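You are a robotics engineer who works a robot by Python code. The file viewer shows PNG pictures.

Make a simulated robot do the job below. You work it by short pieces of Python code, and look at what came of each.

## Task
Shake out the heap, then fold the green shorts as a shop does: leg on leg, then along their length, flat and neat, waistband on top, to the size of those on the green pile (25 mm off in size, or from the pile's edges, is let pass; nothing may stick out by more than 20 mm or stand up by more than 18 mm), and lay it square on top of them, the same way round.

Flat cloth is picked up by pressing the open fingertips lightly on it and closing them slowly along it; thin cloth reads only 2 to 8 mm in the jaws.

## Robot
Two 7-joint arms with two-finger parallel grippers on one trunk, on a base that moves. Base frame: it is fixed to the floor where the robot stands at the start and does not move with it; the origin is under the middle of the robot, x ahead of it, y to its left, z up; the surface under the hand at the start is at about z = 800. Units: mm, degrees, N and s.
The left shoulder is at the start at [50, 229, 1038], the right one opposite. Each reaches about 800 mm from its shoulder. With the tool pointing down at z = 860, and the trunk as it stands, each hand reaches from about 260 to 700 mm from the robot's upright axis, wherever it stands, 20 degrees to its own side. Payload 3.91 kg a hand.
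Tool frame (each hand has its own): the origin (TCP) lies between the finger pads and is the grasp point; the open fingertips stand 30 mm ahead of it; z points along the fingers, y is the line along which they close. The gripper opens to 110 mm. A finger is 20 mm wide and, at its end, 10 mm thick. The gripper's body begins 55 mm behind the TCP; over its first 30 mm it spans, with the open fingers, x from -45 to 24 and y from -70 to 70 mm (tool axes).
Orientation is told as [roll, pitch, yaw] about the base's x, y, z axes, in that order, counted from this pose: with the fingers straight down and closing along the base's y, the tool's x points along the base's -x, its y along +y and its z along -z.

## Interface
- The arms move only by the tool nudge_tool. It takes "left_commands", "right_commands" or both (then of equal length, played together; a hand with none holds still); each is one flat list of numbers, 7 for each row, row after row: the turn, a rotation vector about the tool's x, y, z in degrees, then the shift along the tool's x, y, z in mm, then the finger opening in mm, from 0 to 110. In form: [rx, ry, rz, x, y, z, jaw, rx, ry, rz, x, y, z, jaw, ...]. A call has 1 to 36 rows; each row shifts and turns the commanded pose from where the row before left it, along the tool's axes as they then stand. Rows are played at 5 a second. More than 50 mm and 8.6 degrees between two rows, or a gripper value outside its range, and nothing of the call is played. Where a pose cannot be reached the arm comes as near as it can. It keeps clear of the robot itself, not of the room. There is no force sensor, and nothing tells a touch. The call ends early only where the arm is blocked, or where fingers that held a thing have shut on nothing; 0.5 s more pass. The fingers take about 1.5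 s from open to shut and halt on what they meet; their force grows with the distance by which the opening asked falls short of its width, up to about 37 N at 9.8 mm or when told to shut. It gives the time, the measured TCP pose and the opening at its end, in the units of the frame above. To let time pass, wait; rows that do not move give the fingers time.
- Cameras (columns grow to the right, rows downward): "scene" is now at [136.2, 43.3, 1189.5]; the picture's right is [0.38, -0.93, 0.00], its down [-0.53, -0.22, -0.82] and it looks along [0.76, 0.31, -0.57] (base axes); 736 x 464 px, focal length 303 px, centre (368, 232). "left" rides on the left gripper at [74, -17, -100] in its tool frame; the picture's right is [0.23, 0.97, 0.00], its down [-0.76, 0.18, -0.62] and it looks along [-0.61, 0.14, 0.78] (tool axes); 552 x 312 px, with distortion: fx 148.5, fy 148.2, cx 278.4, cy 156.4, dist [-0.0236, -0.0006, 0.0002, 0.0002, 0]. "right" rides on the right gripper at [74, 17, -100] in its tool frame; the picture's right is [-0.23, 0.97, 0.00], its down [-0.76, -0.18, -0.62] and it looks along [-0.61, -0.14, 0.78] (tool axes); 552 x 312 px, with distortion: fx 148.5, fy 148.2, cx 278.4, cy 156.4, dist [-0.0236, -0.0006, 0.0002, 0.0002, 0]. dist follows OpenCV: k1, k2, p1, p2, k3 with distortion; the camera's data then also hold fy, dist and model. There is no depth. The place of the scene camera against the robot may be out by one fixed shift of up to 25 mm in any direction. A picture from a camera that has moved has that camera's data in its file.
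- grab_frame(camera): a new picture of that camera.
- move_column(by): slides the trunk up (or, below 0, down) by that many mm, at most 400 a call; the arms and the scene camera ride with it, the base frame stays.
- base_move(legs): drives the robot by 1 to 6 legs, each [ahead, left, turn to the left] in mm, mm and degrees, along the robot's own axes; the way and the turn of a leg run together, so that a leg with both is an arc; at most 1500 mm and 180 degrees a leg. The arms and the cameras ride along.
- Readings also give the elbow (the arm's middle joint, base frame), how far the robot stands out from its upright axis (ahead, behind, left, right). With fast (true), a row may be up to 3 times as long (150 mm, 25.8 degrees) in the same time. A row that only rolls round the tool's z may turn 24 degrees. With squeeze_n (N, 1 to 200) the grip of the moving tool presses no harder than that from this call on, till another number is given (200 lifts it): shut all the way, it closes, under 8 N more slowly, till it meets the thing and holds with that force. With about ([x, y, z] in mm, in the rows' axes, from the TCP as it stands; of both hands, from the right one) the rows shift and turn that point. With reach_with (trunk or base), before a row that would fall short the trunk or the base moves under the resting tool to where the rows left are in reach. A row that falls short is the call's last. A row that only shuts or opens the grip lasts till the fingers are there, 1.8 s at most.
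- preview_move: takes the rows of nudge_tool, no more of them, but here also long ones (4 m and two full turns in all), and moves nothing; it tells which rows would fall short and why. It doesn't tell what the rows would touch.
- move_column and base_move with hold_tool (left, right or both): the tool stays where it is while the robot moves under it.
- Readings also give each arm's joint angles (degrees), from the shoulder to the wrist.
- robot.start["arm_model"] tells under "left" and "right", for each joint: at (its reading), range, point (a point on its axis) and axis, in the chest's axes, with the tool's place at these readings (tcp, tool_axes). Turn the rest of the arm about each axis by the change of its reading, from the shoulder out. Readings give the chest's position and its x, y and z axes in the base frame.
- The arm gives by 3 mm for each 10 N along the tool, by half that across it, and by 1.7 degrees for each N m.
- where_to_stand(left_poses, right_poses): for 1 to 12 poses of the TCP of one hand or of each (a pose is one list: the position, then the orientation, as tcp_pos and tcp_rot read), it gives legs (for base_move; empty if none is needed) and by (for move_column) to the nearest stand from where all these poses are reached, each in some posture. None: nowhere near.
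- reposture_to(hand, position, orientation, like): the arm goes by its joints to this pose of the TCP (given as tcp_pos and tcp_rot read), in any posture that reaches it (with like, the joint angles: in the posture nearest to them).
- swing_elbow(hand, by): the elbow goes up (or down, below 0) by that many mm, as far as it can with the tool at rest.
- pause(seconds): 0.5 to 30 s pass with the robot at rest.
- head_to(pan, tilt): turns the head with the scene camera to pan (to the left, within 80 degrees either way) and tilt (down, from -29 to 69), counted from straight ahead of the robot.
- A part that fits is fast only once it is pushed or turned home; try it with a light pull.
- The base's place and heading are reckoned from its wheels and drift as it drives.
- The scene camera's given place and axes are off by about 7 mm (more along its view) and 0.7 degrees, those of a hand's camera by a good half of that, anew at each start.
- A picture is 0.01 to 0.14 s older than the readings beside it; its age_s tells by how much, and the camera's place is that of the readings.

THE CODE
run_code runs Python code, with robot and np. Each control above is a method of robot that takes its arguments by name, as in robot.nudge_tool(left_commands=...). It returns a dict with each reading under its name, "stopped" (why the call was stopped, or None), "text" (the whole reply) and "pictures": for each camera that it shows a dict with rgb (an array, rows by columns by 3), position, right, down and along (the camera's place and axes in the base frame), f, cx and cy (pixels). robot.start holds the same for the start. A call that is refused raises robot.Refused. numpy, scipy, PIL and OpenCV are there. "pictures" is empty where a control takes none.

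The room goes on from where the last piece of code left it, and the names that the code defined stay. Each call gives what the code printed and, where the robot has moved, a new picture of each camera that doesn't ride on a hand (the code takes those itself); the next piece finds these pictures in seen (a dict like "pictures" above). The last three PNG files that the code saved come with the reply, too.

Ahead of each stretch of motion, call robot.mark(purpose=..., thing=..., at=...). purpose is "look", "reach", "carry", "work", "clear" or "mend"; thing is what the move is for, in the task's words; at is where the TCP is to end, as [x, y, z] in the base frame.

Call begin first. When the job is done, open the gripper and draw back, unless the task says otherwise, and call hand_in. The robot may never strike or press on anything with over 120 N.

Request:
begin()

```text
The code runs in /workdir/runs/start0.
time_s: 0.0
left_tcp_pos: [433.4, 318.8, 1042.4]
left_tcp_rot: [0.1, -0.1, -0.2]
left_finger_gap: 110.0
left_joint angles: [-26.2, 133.0, 36.4, 95.8, 127.6, -88.3, 28.3]
left_elbow: [161.9, 448.0, 1229.0]
right_tcp_pos: [412.8, -12.1, 1117.7]
right_tcp_rot: [0.0, 0.0, -0.1]
right_finger_gap: 110.0
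right_joint angles: [135.0, 11.4, -102.3, 77.3, -46.7, 98.0, -115.8]
right_elbow: [270.9, -271.0, 1252.9]
trunk travel left (down, up): [-258.0, 245.0]
robot x, y, heading: [0.4, -0.8, 0.2]
stands out: [480.0, 300.0, 520.0, 340.0]
chest position: [0.0, 0.1, 1038.3]
chest axes: [[1.0, 0.0, 0.0], [0.0, 1.0, 0.0], [0.0, 0.0, 1.0]]
head pan, tilt: [22.1, 34.9]
at 0 s; pictures: scene
```

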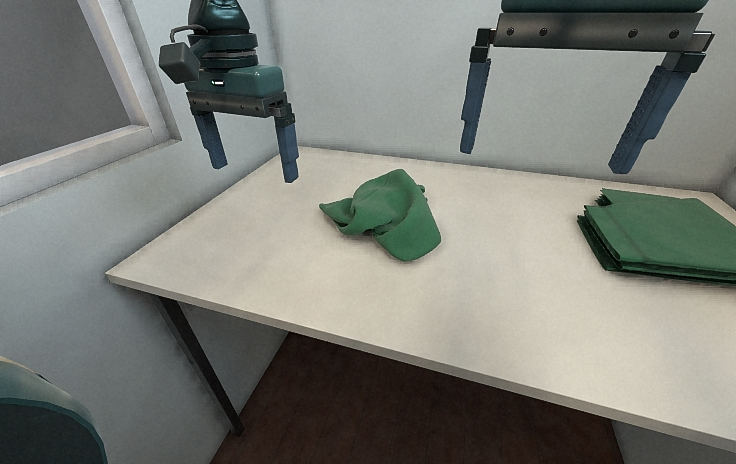

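```python
from PIL import Image
import json
print({k:v for k,v in robot.start.items() if k not in('pictures','arm_model','text')})
print(robot.start['arm_model'])
def save(p,name,s=2):
    im=Image.fromarray(p['rgb']); im=im.resize((int(im.width*s),int(im.height*s)),Image.LANCZOS); im.save(name)
P={}
for c in ['scene','left','right']:
    r=robot.grab_frame(camera=c); p=r['pictures'][c]; P[c]=p
    print(c,{k:v for k,v in p.items() if k!='rgb'})
    save(p,c+'.png')
```

```text
{'stopped': None, 'time_s': 0.0, 'left_tcp_pos': [433.4, 318.8, 1042.4], 'left_tcp_rot': [0.1, -0.1, -0.2], 'left_finger_gap': 110.0, 'left_joint angles': [-26.2, 133.0, 36.4, 95.8, 127.6, -88.3, 28.3], 'left_elbow': [161.9, 448.0, 1229.0], 'right_tcp_pos': [412.8, -12.1, 1117.7], 'right_tcp_rot': [0.0, 0.0, -0.1], 'right_finger_gap': 110.0, 'right_joint angles': [135.0, 11.4, -102.3, 77.3, -46.7, 98.0, -115.8], 'right_elbow': [270.9, -271.0, 1252.9], 'trunk travel left (down, up)': [-258.0, 245.0], 'robot x, y, heading': [0.4, -0.8, 0.2], 'stands out': [480.0, 300.0, 520.0, 340.0], 'chest position': [0.0, 0.1, 1038.3], 'chest axes': [[1.0, 0.0, 0.0], [0.0, 1.0, 0.0], [0.0, 0.0, 1.0]], 'head pan, tilt': [22.1, 34.9]}
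{'left': {'at': [-26.2, 132.97, 36.38, 95.78, 127.63, -88.33, 28.26], 'range': [[-66.0, 170.0], [-23.0, 147.0], [-147.0, 147.0], [2.0, 144.0], [-164.0, 164.0], [-115.0, 115.0], [-172.0, 172.0]], 'point': [[50.0, 164.6, 0.0], [50.0, 229.0, 0.0], [78.0, 297.1, 56.9], [161.6, 447.8, 190.3], [253.8, 415.8, 199.8], [433.1, 318.7, 194.2], [433.2, 318.8, 139.2]], 'axis': [[0.0, -1.0, 0.0], [0.8973, 0.0, -0.4415], [-0.3009, -0.7317, -0.6116], [0.2721, 0.5487, -0.7905], [-0.8791, 0.4759, 0.0277], [-0.4761, -0.8794, -0.002], [-0.0022, -0.0011, 1.0]], 'slides': [False, False, False, False, False, False, False], 'tcp': [433.5, 318.9, 4.2], 'tool_axes': [[-1.0, 0.003, -0.0022], [0.003, 1.0, 0.0011], [0.0022, 0.0011, -1.0]]}, 'right': {'at': [134.97, 11.4, -102.31, 77.32, -46.74, 97.97, -115.81], 'range': [[-66.0, 170.0], [-23.0, 147.0], [-147.0, 147.0], [2.0, 144.0], [-164.0, 164.0], [-115.0, 115.0], [-172.0, 172.0]], 'point': [[50.0, -164.6, 0.0], [50.0, -229.0, 0.0], [114.5, -247.4, 64.4], [270.7, -271.1, 214.5], [324.5, -193.7, 241.3], [412.7, -11.9, 269.5], [412.8, -11.9, 214.5]], 'axis': [[0.0, -1.0, 0.0], [0.7068, 0.0, -0.7074], [0.6935, -0.1977, 0.6928], [-0.6607, 0.209, 0.721], [0.4325, 0.891, 0.1381], [-0.8996, 0.4368, -0.0005], [0.0002, -0.0008, -1.0]], 'slides': [False, False, False, False, False, False, False], 'tcp': [412.8, -12.1, 79.5], 'tool_axes': [[-1.0, 0.0016, -0.0002], [0.0016, 1.0, -0.0008], [0.0002, -0.0008, -1.0]]}}
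scene {'position': array([ 136.2,   43.3, 1189.5]), 'right': array([ 0.3758, -0.9267,  0.    ]), 'down': array([-0.5305, -0.2151, -0.82  ]), 'along': array([ 0.7599,  0.3081, -0.5724]), 'f': 303.4, 'cx': 368.0, 'cy': 232.0, 'age_s': 0.096}
left {'position': array([ 359.6,  301.2, 1143.3]), 'right': array([-2.236e-01,  9.747e-01, -1.000e-04]), 'down': array([0.7604, 0.1745, 0.6255]), 'along': array([ 0.6098,  0.1398, -0.7802]), 'f': 148.5, 'cx': 278.4, 'cy': 156.4, 'fy': 148.2, 'dist': array([-0.0236, -0.0006,  0.0002,  0.0002,  0.    ]), 'model': 'radial', 'age_s': 0.109}
right {'position': array([ 338.4,    4.2, 1217.8]), 'right': array([ 0.2297,  0.9733, -0.0012]), 'down': array([ 0.7606, -0.1787,  0.6241]), 'along': array([ 0.6072, -0.1442, -0.7813]), 'f': 148.5, 'cx': 278.4, 'cy': 156.4, 'fy': 148.2, 'dist': array([-0.0236, -0.0006,  0.0002,  0.0002,  0.    ]), 'model': 'radial', 'age_s': 0.114}
at 0 s; pictures: scene.png, left.png, right.png
```

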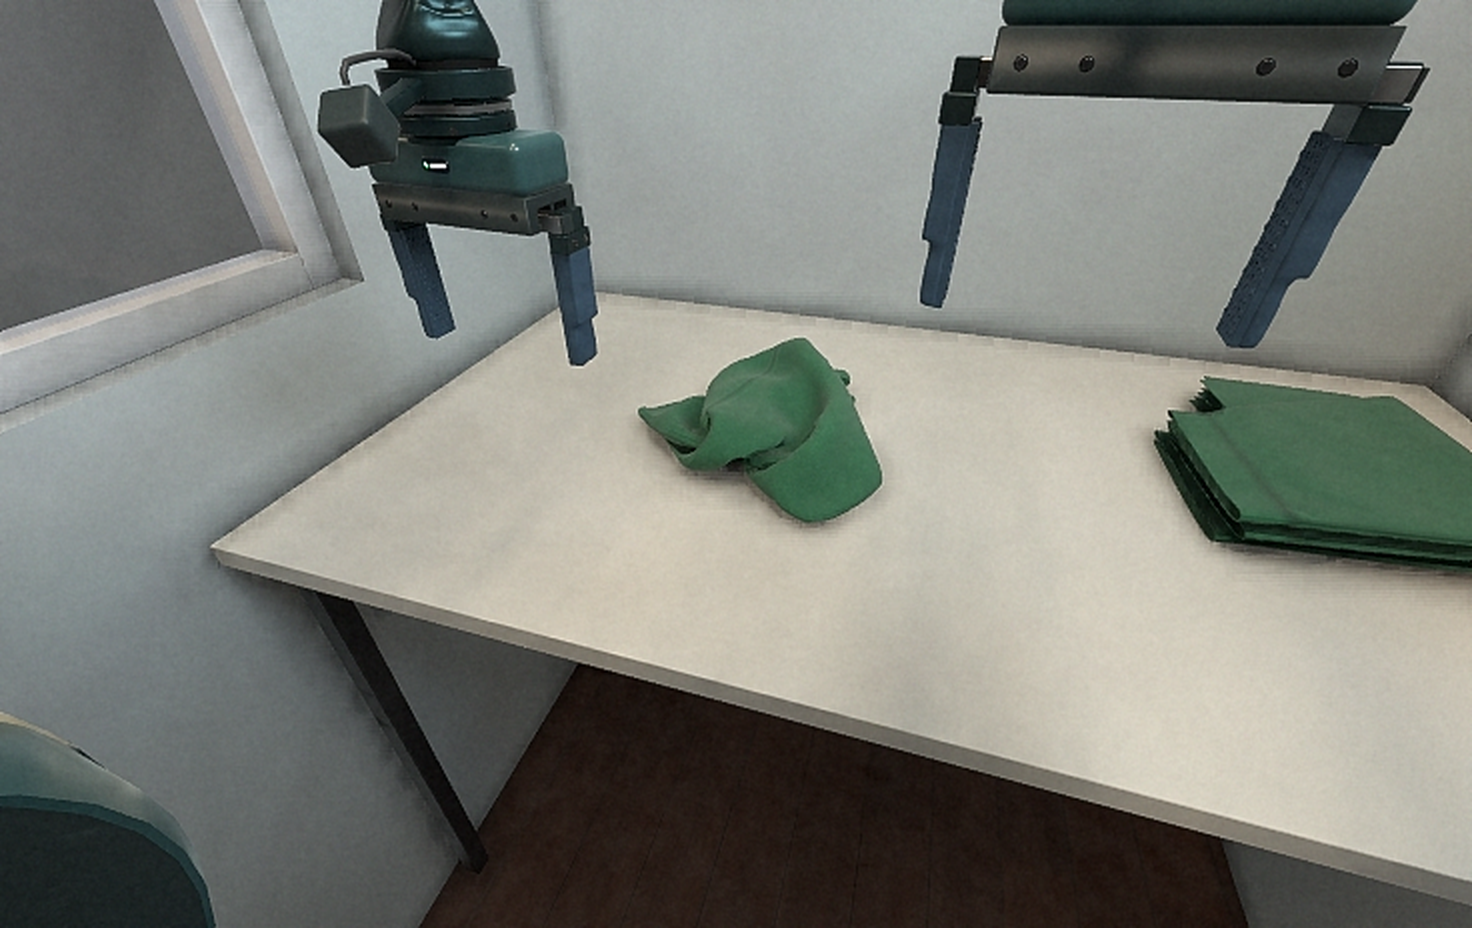

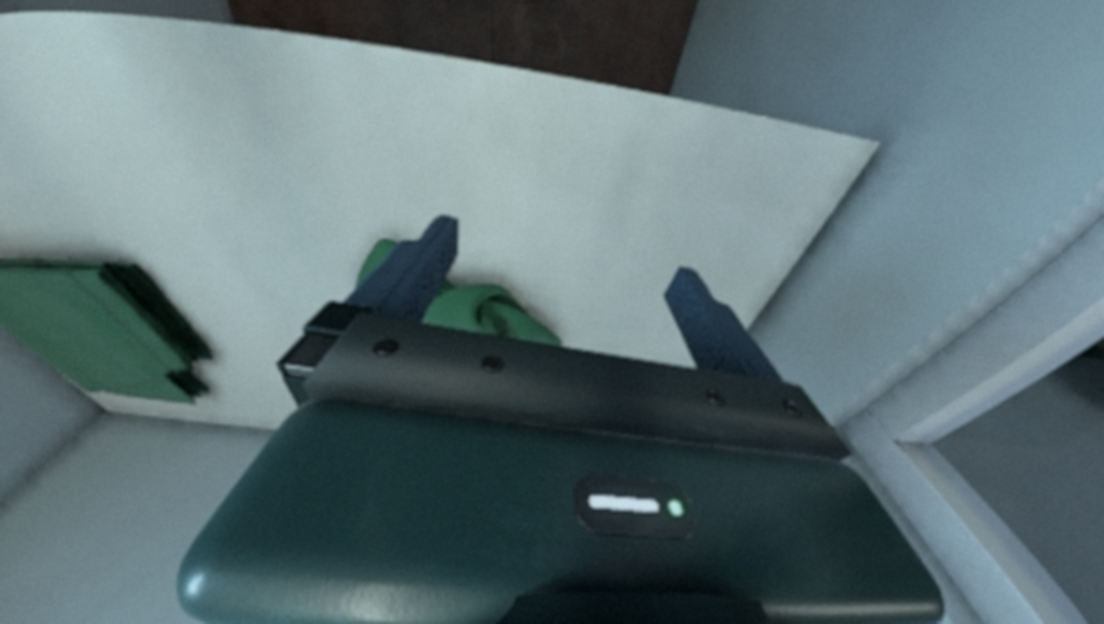

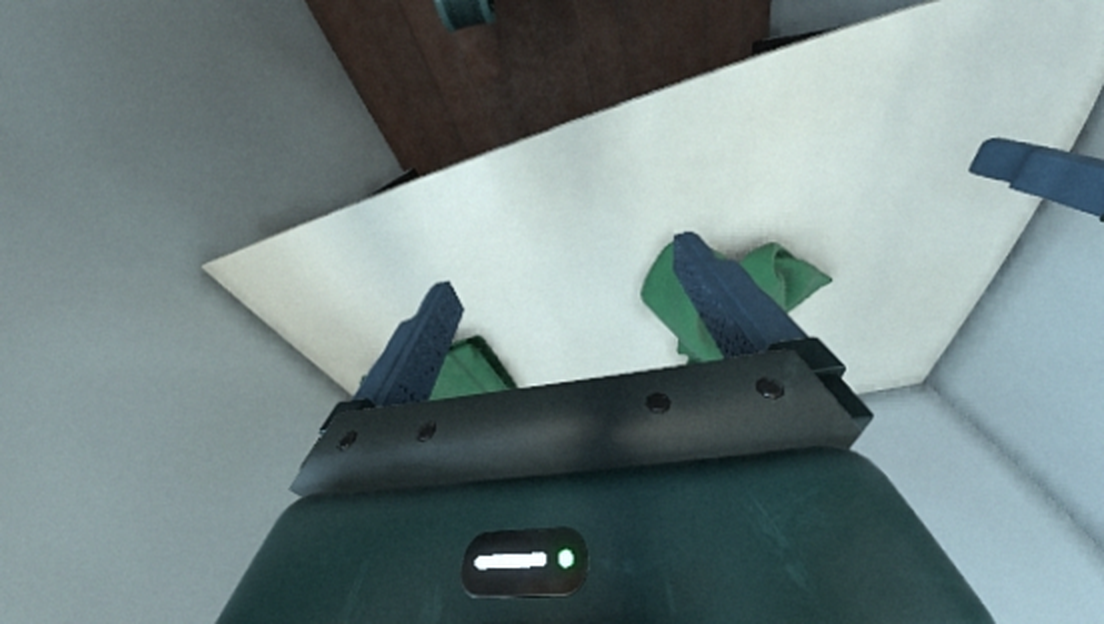

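```python
import cv2
from scipy.spatial.transform import Rotation as Rot
from PIL import ImageDraw
def ray(p,u,v):
    u=np.asarray(u,float);v=np.asarray(v,float)
    if 'dist' in p:
        K=np.array([[p['f'],0,p['cx']],[0,p['fy'],p['cy']],[0,0,1]])
        xy=cv2.undistortPointsIter(np.array([[[u,v]]],float),K,np.array(p['dist']),None,None,(3,50,1e-9))[0,0]
        x,y=xy
    else:
        x=(u-p['cx'])/p['f'];y=(v-p['cy'])/p['f']
    d=np.array(p['along'])+x*np.array(p['right'])+y*np.array(p['down'])
    return np.array(p['position']),d
def onz(p,u,v,z=800):
    o,d=ray(p,u,v); return o+d*(z-o[2])/d[2]
def proj(p,X):
    X=np.asarray(X,float)-np.array(p['position'])
    z=X@np.array(p['along']); x=X@np.array(p['right'])/z; y=X@np.array(p['down'])/z
    if 'dist' in p:
        k1,k2,p1,p2,k3=p['dist']; r2=x*x+y*y
        s=1+k1*r2+k2*r2*r2
        xd=x*s+2*p1*x*y+p2*(r2+2*x*x); yd=y*s+p1*(r2+2*y*y)+2*p2*x*y
        bad=(z<=0)|(r2>7)
        return np.where(bad,-1e4,xd*p['f']+p['cx']),np.where(bad,-1e4,yd*p['fy']+p['cy'])
    return np.where(z<=0,-1e4,x*p['f']+p['cx']),np.where(z<=0,-1e4,y*p['f']+p['cy'])
def ortho(p,name=None,z=800,xr=(250,1000),yr=(-600,750),s=1.0,grid=50,gain=1.0):
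    xs=np.arange(xr[1],xr[0],-1/s); ys=np.arange(yr[1],yr[0],-1/s)
    Y,X=np.meshgrid(ys,xs)
    u,v=proj(p,np.stack([X,Y,np.full_like(X,z)],-1))
    im=cv2.remap(p['rgb'],u.astype(np.float32),v.astype(np.float32),cv2.INTER_CUBIC)
    if name is None: return im
    im=np.clip(im.astype(float)*gain,0,255).astype(np.uint8)
    I=Image.fromarray(im); D=ImageDraw.Draw(I,'RGBA')
    for x in range(int(np.ceil(xr[0]/grid)*grid),xr[1],grid):
        D.line([(0,(xr[1]-x)*s),(I.width,(xr[1]-x)*s)],fill=(255,0,0,70 if x%100==0 else 35)); D.text((2,(xr[1]-x)*s),str(x),fill=(255,255,0,255))
    for y in range(int(np.ceil(yr[0]/grid)*grid),yr[1],grid):
        D.line([((yr[1]-y)*s,0),((yr[1]-y)*s,I.height)],fill=(255,0,0,70 if y%100==0 else 35)); D.text(((yr[1]-y)*s+2,2),str(y),fill=(255,255,0,255))
    I.save(name); return im
def tri(obs):
    A=np.zeros((3,3));b=np.zeros(3)
    for p,u,v in obs:
        o,d=ray(p,u,v); d=d/np.linalg.norm(d); M=np.eye(3)-np.outer(d,d); A+=M;b+=M@o
    X=np.linalg.solve(A,b)
    res=[np.linalg.norm(np.cross(X-ray(p,u,v)[0],ray(p,u,v)[1]/np.linalg.norm(ray(p,u,v)[1]))) for p,u,v in obs]
    return X.round(1),np.round(res,1)
def crop(p,name,box,s=4,gain=1.0,gamma=1.0):
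    a=p['rgb'][box[1]:box[3],box[0]:box[2]].astype(float)
    a=np.clip(255*(a*gain/255)**gamma,0,255).astype(np.uint8)
    im=Image.fromarray(a); im=im.resize((int(im.width*s),int(im.height*s)),Image.BICUBIC); im.save(name)
def grab(c): return robot.grab_frame(camera=c)['pictures'][c]
def grabavg(c,n=6):
    ps=[grab(c) for i in range(n)]
    p=dict(ps[-1]); p['rgb']=np.mean([q['rgb'].astype(float) for q in ps],0).round().astype(np.uint8); return p
S0=P['scene']
print('table corners',onz(S0,106,273),onz(S0,297,146),onz(S0,714,193))
print(tri([(S0,106,273),(P['left'],439,71.5)]))
print(tri([(S0,320,205),(P['right'],416,139.5)]))
robot.mark(purpose='look',thing='green pile',at=[412.8,-12.1,1117.7])
r=robot.head_to(pan=-15,tilt=42)
S1=grabavg('scene')
save(S1,'s1.png')
ortho(S1,'o1.png')
ortho(S0,'o0.png')
```

```text
table corners [343.54050271 658.60046521 800.        ] [1078.34120981  714.6011098   800.        ] [1184.32389171 -558.11089659  800.        ]
(array([331.6, 618.1, 823.4]), array([2.3, 2.3]))
(array([686.8, 387.2, 817.3]), array([6.7, 6.7]))
at 1 s; pictures: scene, s1.png, o1.png, o0.png
```

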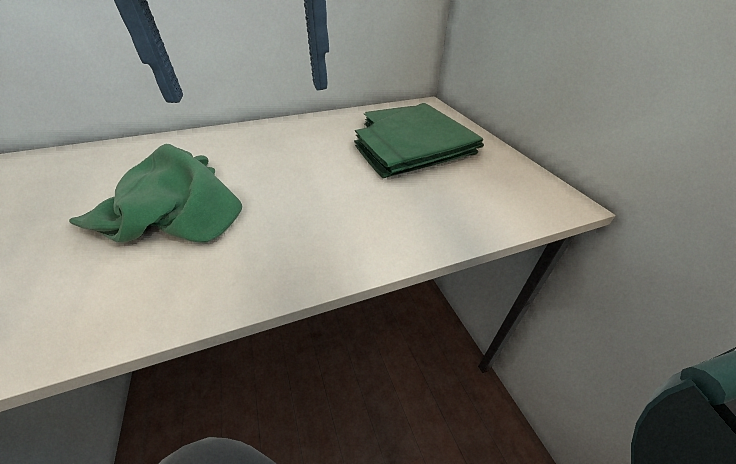

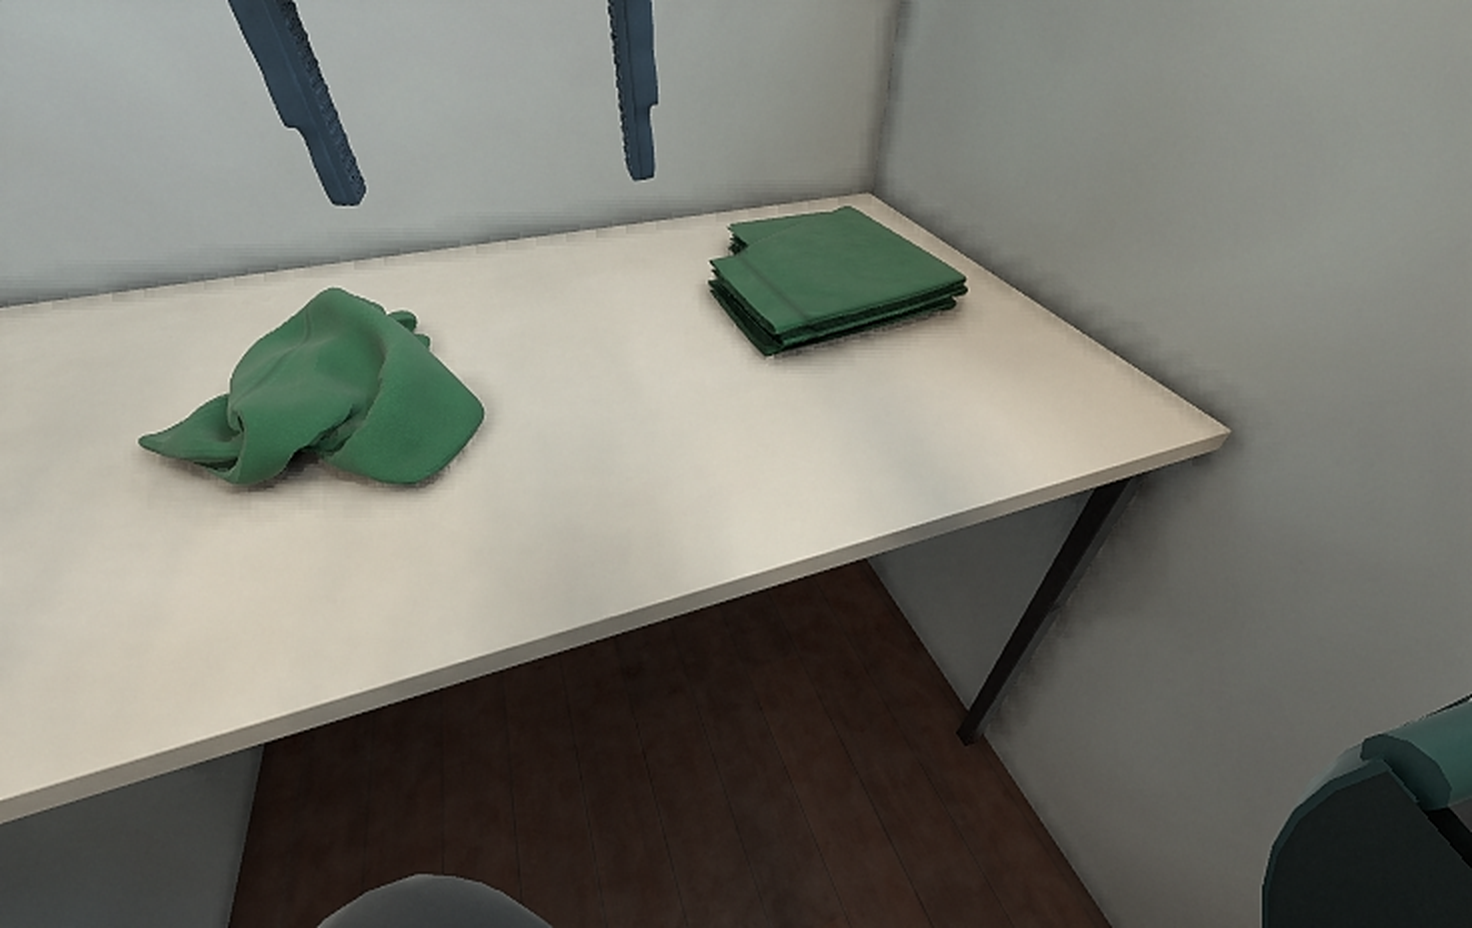

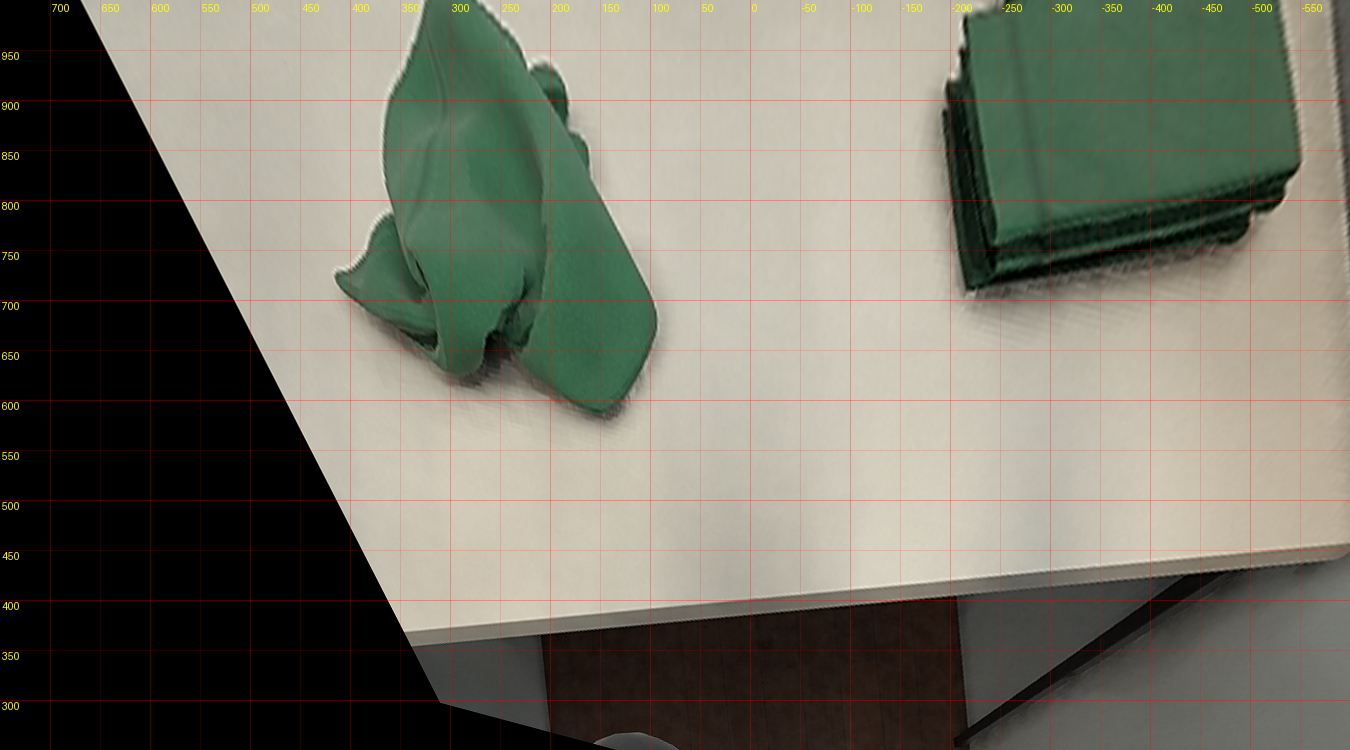

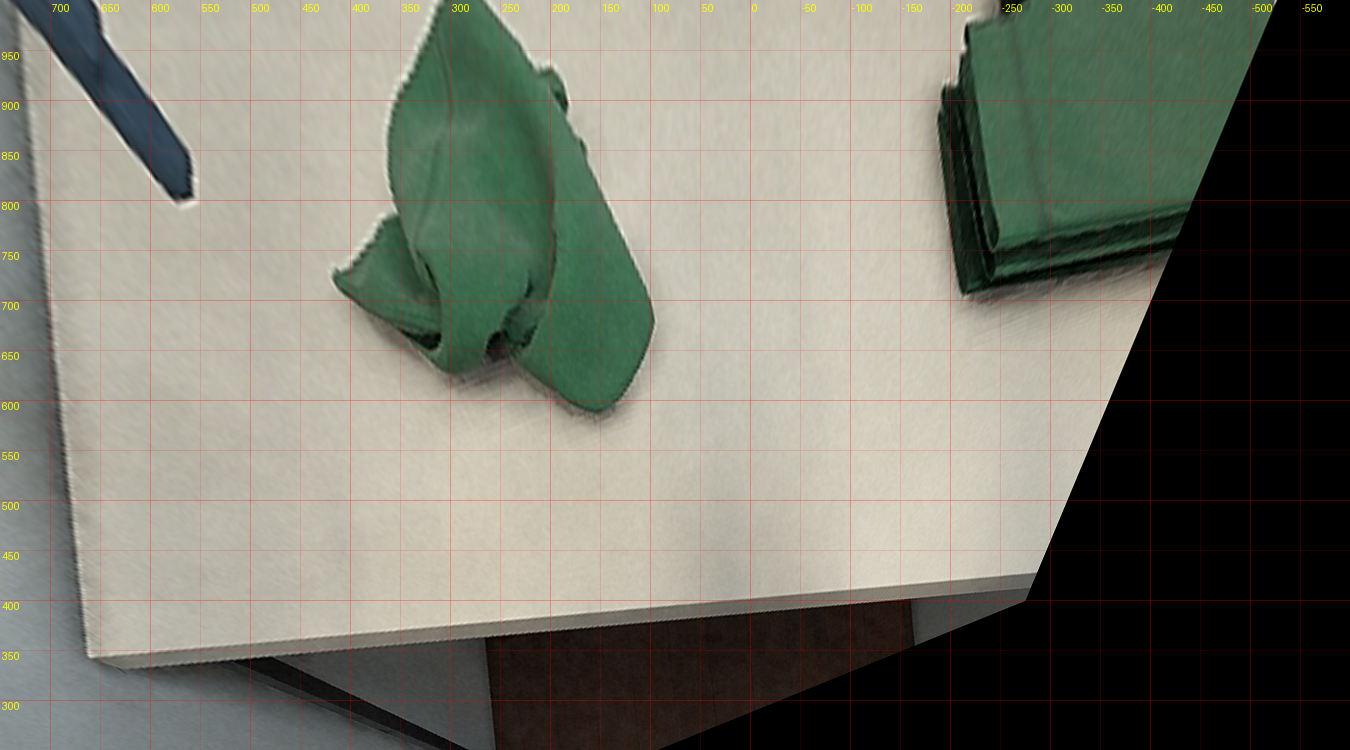

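```python
S1=grabavg('scene',12)
crop(S1,'c1.png',(335,85,505,195),s=8,gain=1.6)
crop(S1,'c2.png',(55,130,255,260),s=7,gain=1.6)
L0=grabavg('left',8);R0=grabavg('right',8)
crop(L0,'c3.png',(0,110,140,220),s=8,gain=2)
print({k:v for k,v in S1.items() if k!='rgb'})
```

```text
{'position': array([ 133.9,  -28. , 1175.7]), 'right': array([-0.2584, -0.966 ,  0.    ]), 'down': array([-0.6461,  0.1728, -0.7434]), 'along': array([ 0.7181, -0.1921, -0.6689]), 'f': 303.4, 'cx': 368.0, 'cy': 232.0, 'age_s': 0.099}
at 1 s; pictures: c1.png, c2.png, c3.png
```

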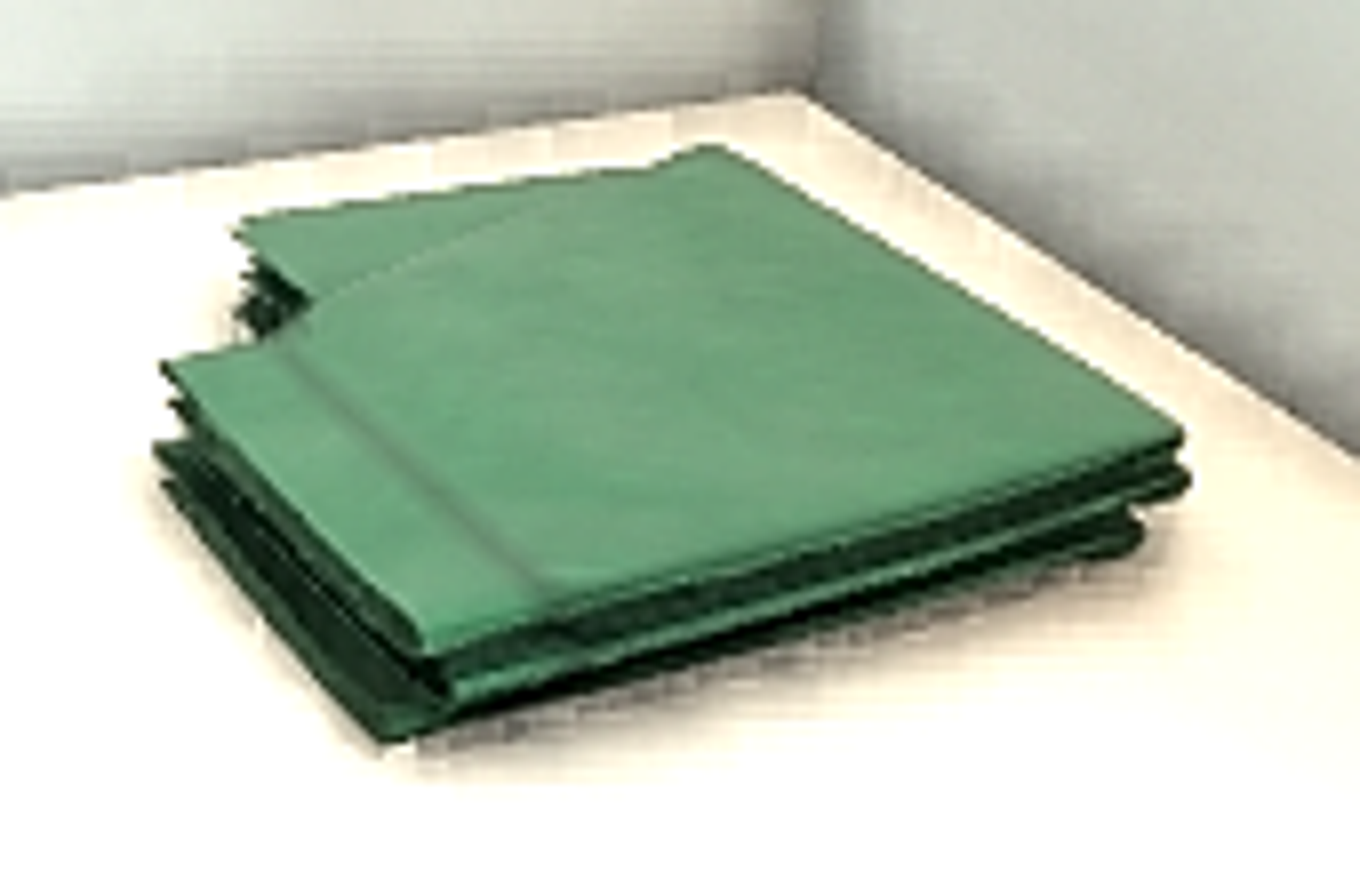

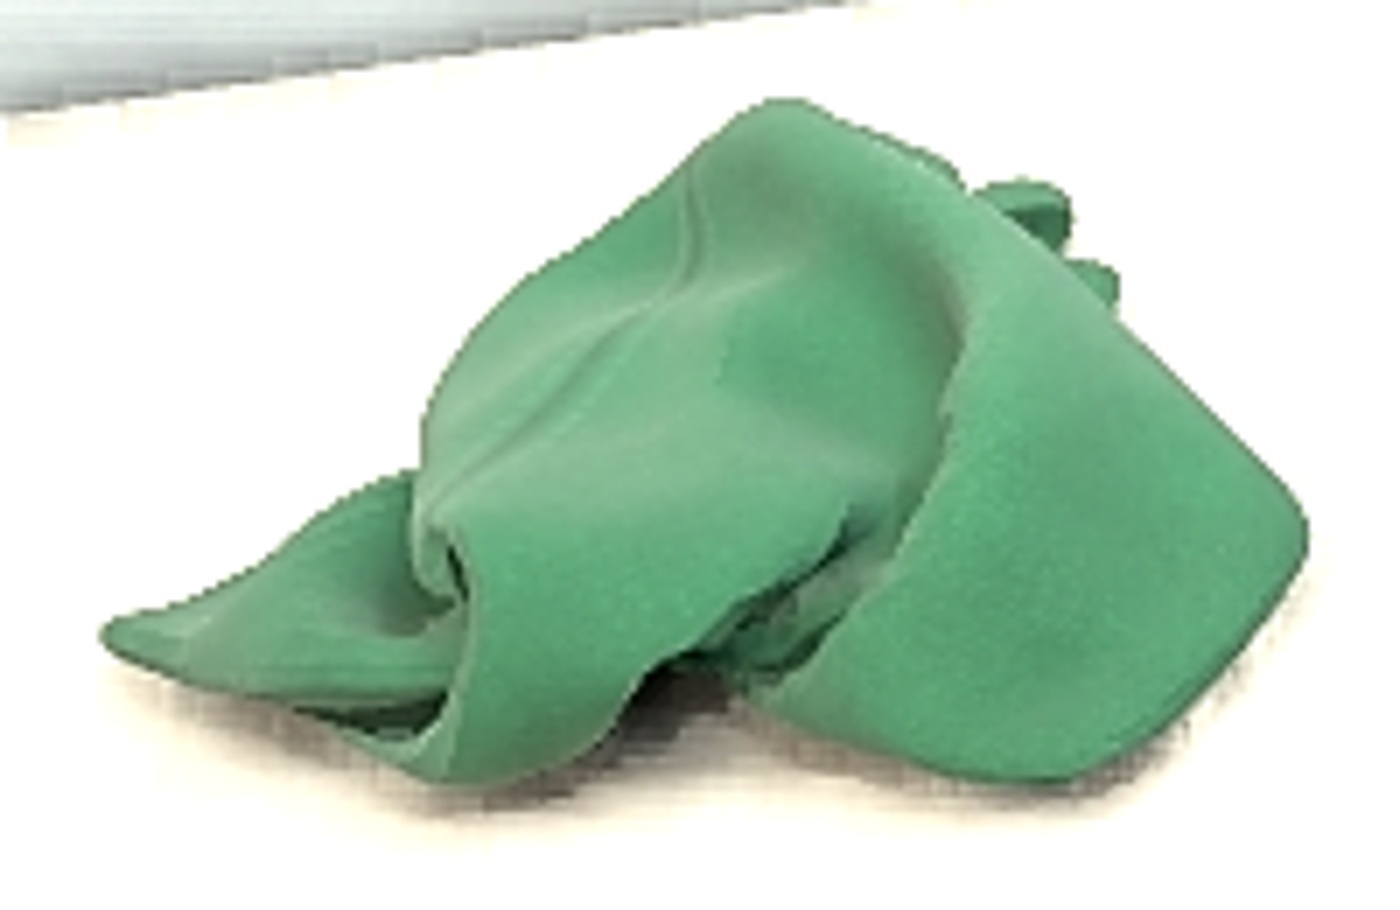

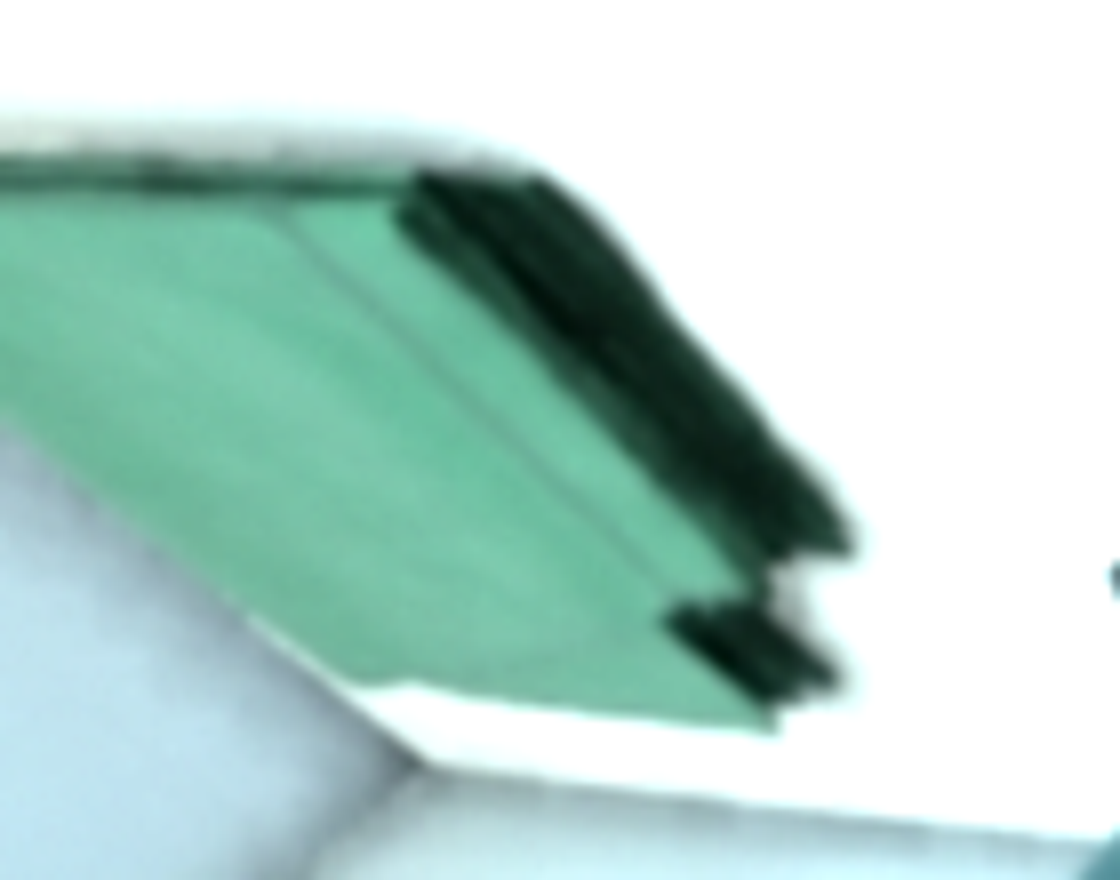

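```python
def montage(items,name,half=14,s=10,cols=4,gain=1.0):
    n=len(items); rows=(n+cols-1)//cols; W=2*half*s
    M=Image.new('RGB',(cols*W,rows*W))
    for i,(p,u,v) in enumerate(items):
        T=np.array([[1/s,0,u-half+0.5/s],[0,1/s,v-half+0.5/s]],np.float32)
        a=cv2.warpAffine(p['rgb'],T,(W,W),flags=cv2.INTER_CUBIC|cv2.WARP_INVERSE_MAP)
        a=np.clip(a*gain,0,255).astype(np.uint8)
        I=Image.fromarray(a);D=ImageDraw.Draw(I)
        D.line([(W/2-8,W/2),(W/2+8,W/2)],fill='red');D.line([(W/2,W/2-8),(W/2,W/2+8)],fill='red');D.text((3,3),f'{i}: {u:.1f},{v:.1f}',fill='yellow')
        M.paste(I,((i%cols)*W,(i//cols)*W))
    M.save(name)
def tips(pos,rot,gap):
    R=Rot.from_euler('xyz',rot,degrees=True).as_matrix()@np.diag([-1,1,-1])
    return [np.array(pos)+R@np.array([0,sg*(gap/2+5),30]) for sg in(1,-1)]
st=robot.start
tl=tips(st['left_tcp_pos'],st['left_tcp_rot'],110);tr_=tips(st['right_tcp_pos'],st['right_tcp_rot'],110)
items=[]
for p,ts in((S0,tl+tr_),(S1,tr_),(L0,tl),(R0,tr_+tl[1:])):
    for t in ts:
        u,v=proj(p,t); items.append((p,float(u),float(v)))
montage(items,'m1.png',half=25,s=7)
items=[(S0,106,273),(L0,439,71.5),(S1,615,215.5),(R0,101,132.5),(S1,434.5,96.5),(S0,714,193),(L0,52,205.5),(S0,297,146),(R0,462,191.5)]
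montage(items,'m2.png')
```

```text
at 1 s; pictures: m1.png, m2.png
```

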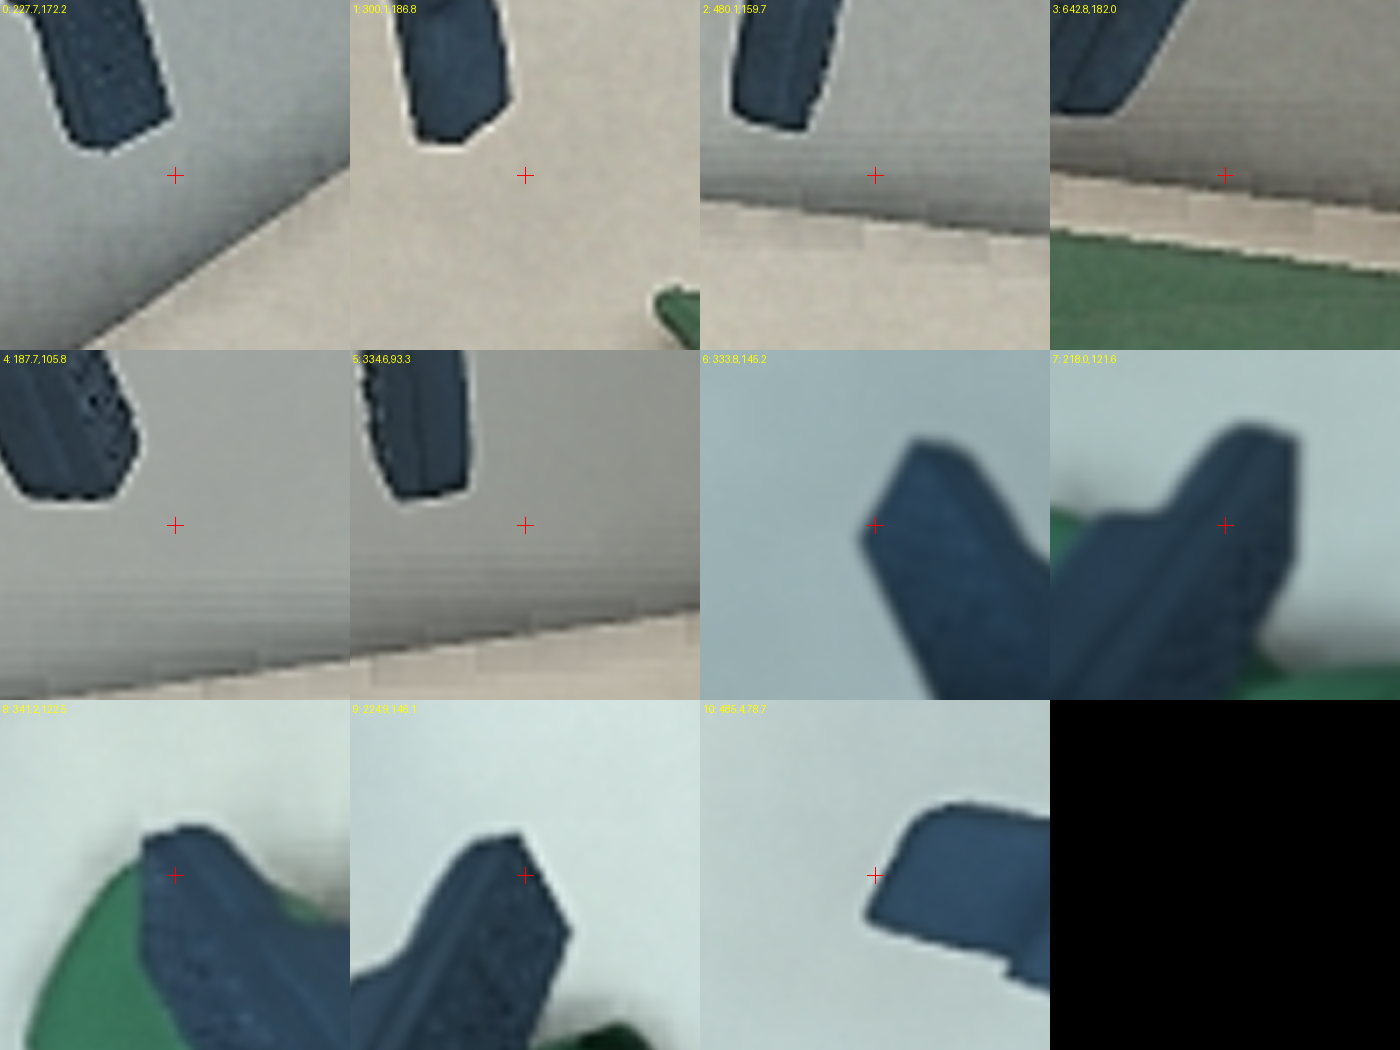

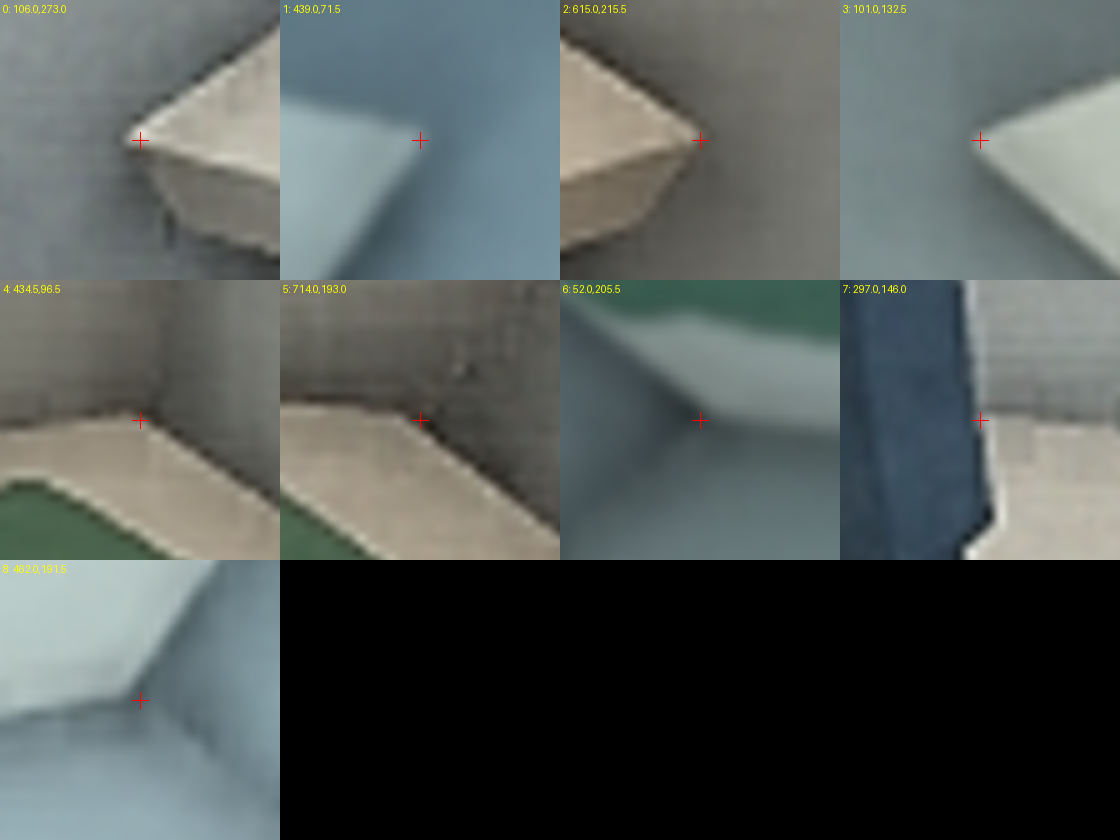

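```python
from scipy.optimize import least_squares
def adj(p,sh=(0,0,0),dc=(0,0,0),rv=(0,0,0)):
    q=dict(p); A=np.stack([p['right'],p['down'],p['along']],1)
    U,_,Vt=np.linalg.svd(A);A=U@Vt
    A2=A@Rot.from_rotvec(np.radians(rv)).as_matrix()
    q['position']=np.array(p['position'])+np.array(sh)+A@np.array(dc)
    q['right'],q['down'],q['along']=A2.T
    return q
tipobs=[(S0,tl[0],219.8,166.1),(S0,tl[1],291.1,179.2),(S0,tr_[0],465.8,150.7),(S0,tr_[1],621.4,171.3),(S1,tr_[0],174.1,97.9),(S1,tr_[1],320.3,86.6)]
cobs=[(0,'s',S0,104.2,272.7),(0,'l',L0,439.5,70.5),(1,'s',S1,615,215.2),(1,'r',R0,100.5,133),(2,'s',S1,434.5,96),(2,'s',S0,712.5,192.3),(2,'l',L0,52.7,205.3),(3,'r',R0,461,190.8)]
def corners(t):
    cx,cy,a,w,d,z=t; ex=np.array([np.cos(a),np.sin(a),0]);ey=np.array([-np.sin(a),np.cos(a),0]);c=np.array([cx,cy,z])
    return [c+ey*w/2,c-ey*w/2,c-ey*w/2+ex*d,c+ey*w/2+ex*d]
def res(x):
    sh,dc,rv,rl,rr,dl,dr,t=x[0:3],x[3:6],x[6:9],x[9:12],x[12:15],x[15:18],x[18:21],x[21:]
    out=[]
    for i,(p,X,u,v) in enumerate(tipobs):
        a,b=proj(adj(p,sh,dc,rv),X+(dl if i<2 else dr)); out+=[(a-u)/1.0,(b-v)/1.0]
    C=corners(t)
    for i,k,p,u,v in cobs:
        q=adj(p,sh,dc,rv) if k=='s' else adj(p,dl if k=='l' else dr,rv=rl if k=='l' else rr)
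        a,b=proj(q,C[i]); out+=[(a-u)/0.7,(b-v)/0.7]
    out+=list(sh/12)+list(dc/np.array([3,3,6]))+list(rv/0.5)+list(rl/0.5)+list(rr/0.5)+list(dl/2.5)+list(dr/2.5)+[(t[5]-800)/8]
    return np.array(out,float)
x0=np.r_[np.zeros(21),390,30,0.09,1250,740,800]
sol=least_squares(res,x0);x=sol.x
np.set_printoptions(precision=1,suppress=True,linewidth=160)
print(x[:21].reshape(-1,3),x[21:],np.degrees(x[23]));print(sol.fun);print(np.array(corners(x[21:])))
CAL=dict(sh=x[0:3],dc=x[3:6],rv=x[6:9])
def sc(p): return adj(p,**CAL)
S1c=sc(S1);S0c=sc(S0)
def c1(u,v): return (335+u/8-0.5,85+v/8-0.5)
def c3(u,v): return (u/8-0.5,110+v/8-0.5)
Lc=adj(L0,x[15:18],rv=x[9:12])
for a,b in(((425,642),(395,208)),((163,362),(760,590)),((243,220),(778,730)),((712,145),(355,685)),((385,745),(540,178)),((152,445),(855,550))):
    print(tri([(S1c,*c1(*a)),(Lc,*c3(*b))]))
ortho(S1c,'o1.png',z=840,xr=(600,1100),yr=(-600,-100),s=2,gain=1.4)
```

```text
[[-4.5 -8.1 -2.7]
 [ 2.1  1.3 -3.8]
 [-0.5  0.5  0.2]
 [-0.1 -0.2 -0.4]
 [ 0.2  0.  -0.3]
 [-0.6  1.5 -0.4]
 [ 0.8 -1.1 -0.4]] [ 380.8    6.6    0.1 1241.3  700.2  808.8] 4.662672042819947
[ 0.4 -0.3  0.2  0.4  0.8 -0.  -0.7 -0.4 -0.2  0.7  0.2 -0.2 -0.5 -0.3 -0.3 -0.   0.3 -0.1  0.6  0.1 -1.1 -0.1  0.6  0.5  0.1  0.1 -0.6 -0.3 -0.4 -0.7 -0.2
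  0.7  0.4 -0.6 -1.   0.9  0.4 -0.3 -0.5 -0.8  0.4  0.1 -0.5 -0.2  0.6 -0.1  0.3 -0.5 -0.1  1.1]
[[ 330.3  625.3  808.8]
 [ 431.2 -612.   808.8]
 [1129.1 -555.   808.8]
 [1028.2  682.2  808.8]]
(array([ 668.1, -231.7,  840.6]), array([1.9, 1.9]))
(array([ 845.7, -202.9,  844.5]), array([3., 3.]))
(array([ 970.5, -262.7,  837.8]), array([2.4, 2.4]))
(array([ 970.6, -443. ,  848.3]), array([1.7, 1.7]))
(array([ 675. , -224. ,  806.4]), array([1.2, 1.2]))
(array([ 860.2, -201.6,  809.5]), array([3.5, 3.5]))
at 1 s; pictures: o1.png
```

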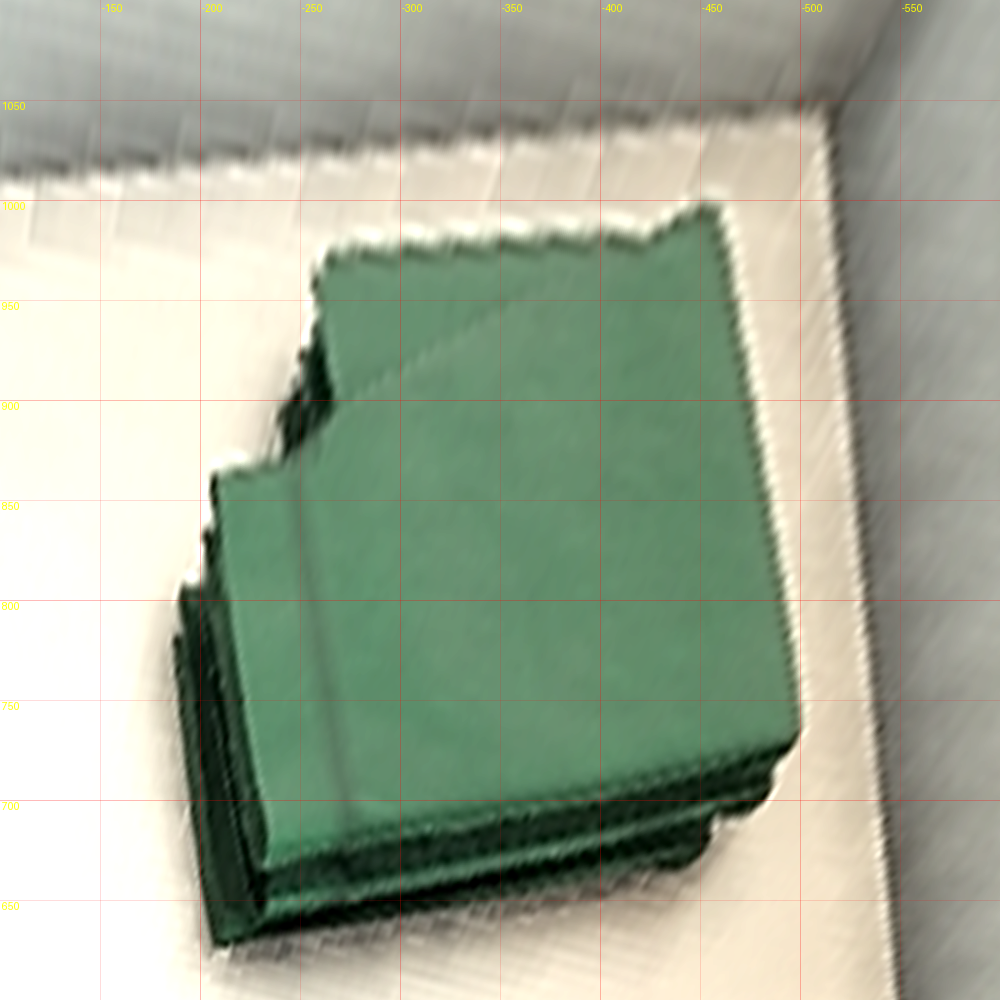

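```python
TA=np.radians(4.66); TO=np.array([380.8,6.6,0]); TR=Rot.from_euler('z',TA).as_matrix()
def toT(X): return (np.asarray(X,float)-TO)@TR
def toB(X): return np.asarray(X,float)@TR.T+TO
for p,u,v in((S0c,290,331),(S0c,211,463),(S1c,434,281),(S1c,557,463),(S0c,612,420),(S0c,624,463),(S1c,131,373),(S1c,115,463)):
    print(toT(onz(p,u,v,0)))
for z in(100,200,300,400,600): print(z,onz(S1c,215,437,z),onz(S1c,160,463,z),onz(S1c,276,463,z))
r=robot.preview_move(left_commands=[0,0,0,-200,0,100,110])
print(r)
print(robot.where_to_stand(left_poses=[[750,250,860,0,0,0]],right_poses=[[800,150,860,0,0,0]]))
crop(R0,'c1.png',(150,0,400,60),s=5,gain=2.5)
```

```text
[487.3 644.6   0. ]
[-43.7 641.    0. ]
[ 502.7 -648.     0. ]
[-264. -655.    0.]
[ 485.9 -654.7    0. ]
[ 348.7 -648.6    0. ]
[508.1 650.6   0. ]
[211.5 643.4   0. ]
100 [495.3 335.9 100. ] [469.8 481.5 100. ] [381.5 162.1 100. ]
200 [460.9 301.2 200. ] [437.8 433.3 200. ] [357.7 143.5 200. ]
300 [426.4 266.5 300. ] [405.7 385.  300. ] [333.8 125.  300. ]
400 [392.  231.7 400. ] [373.6 336.7 400. ] [310.  106.4 400. ]
600 [323.1 162.3 600. ] [309.5 240.2 600. ] [262.3  69.4 600. ]
{'stopped': None, 'text': 'left hand would fall short: row 1 (row 1: joint 1, 2 at its end (1 is at the shoulder); short by 44.0 mm and 0.0 degrees; another posture of the arm reaches the last pose; with reach_with the robot looks for a place from which the rows are in reach)', 'left hand would fall short': 'row 1 (row 1: joint 1, 2 at its end (1 is at the shoulder); short by 44.0 mm and 0.0 degrees; another posture of the arm reaches the last pose; with reach_with the robot looks for a place from which the rows are in reach)', 'pictures': {}}
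{'stopped': None, 'text': 'legs: [[225.0, 150.0, 0.0]]\nby: 0.0', 'legs': [[225.0, 150.0, 0.0]], 'by': 0.0, 'pictures': {}}
at 1 s; pictures: scene, c1.png
```

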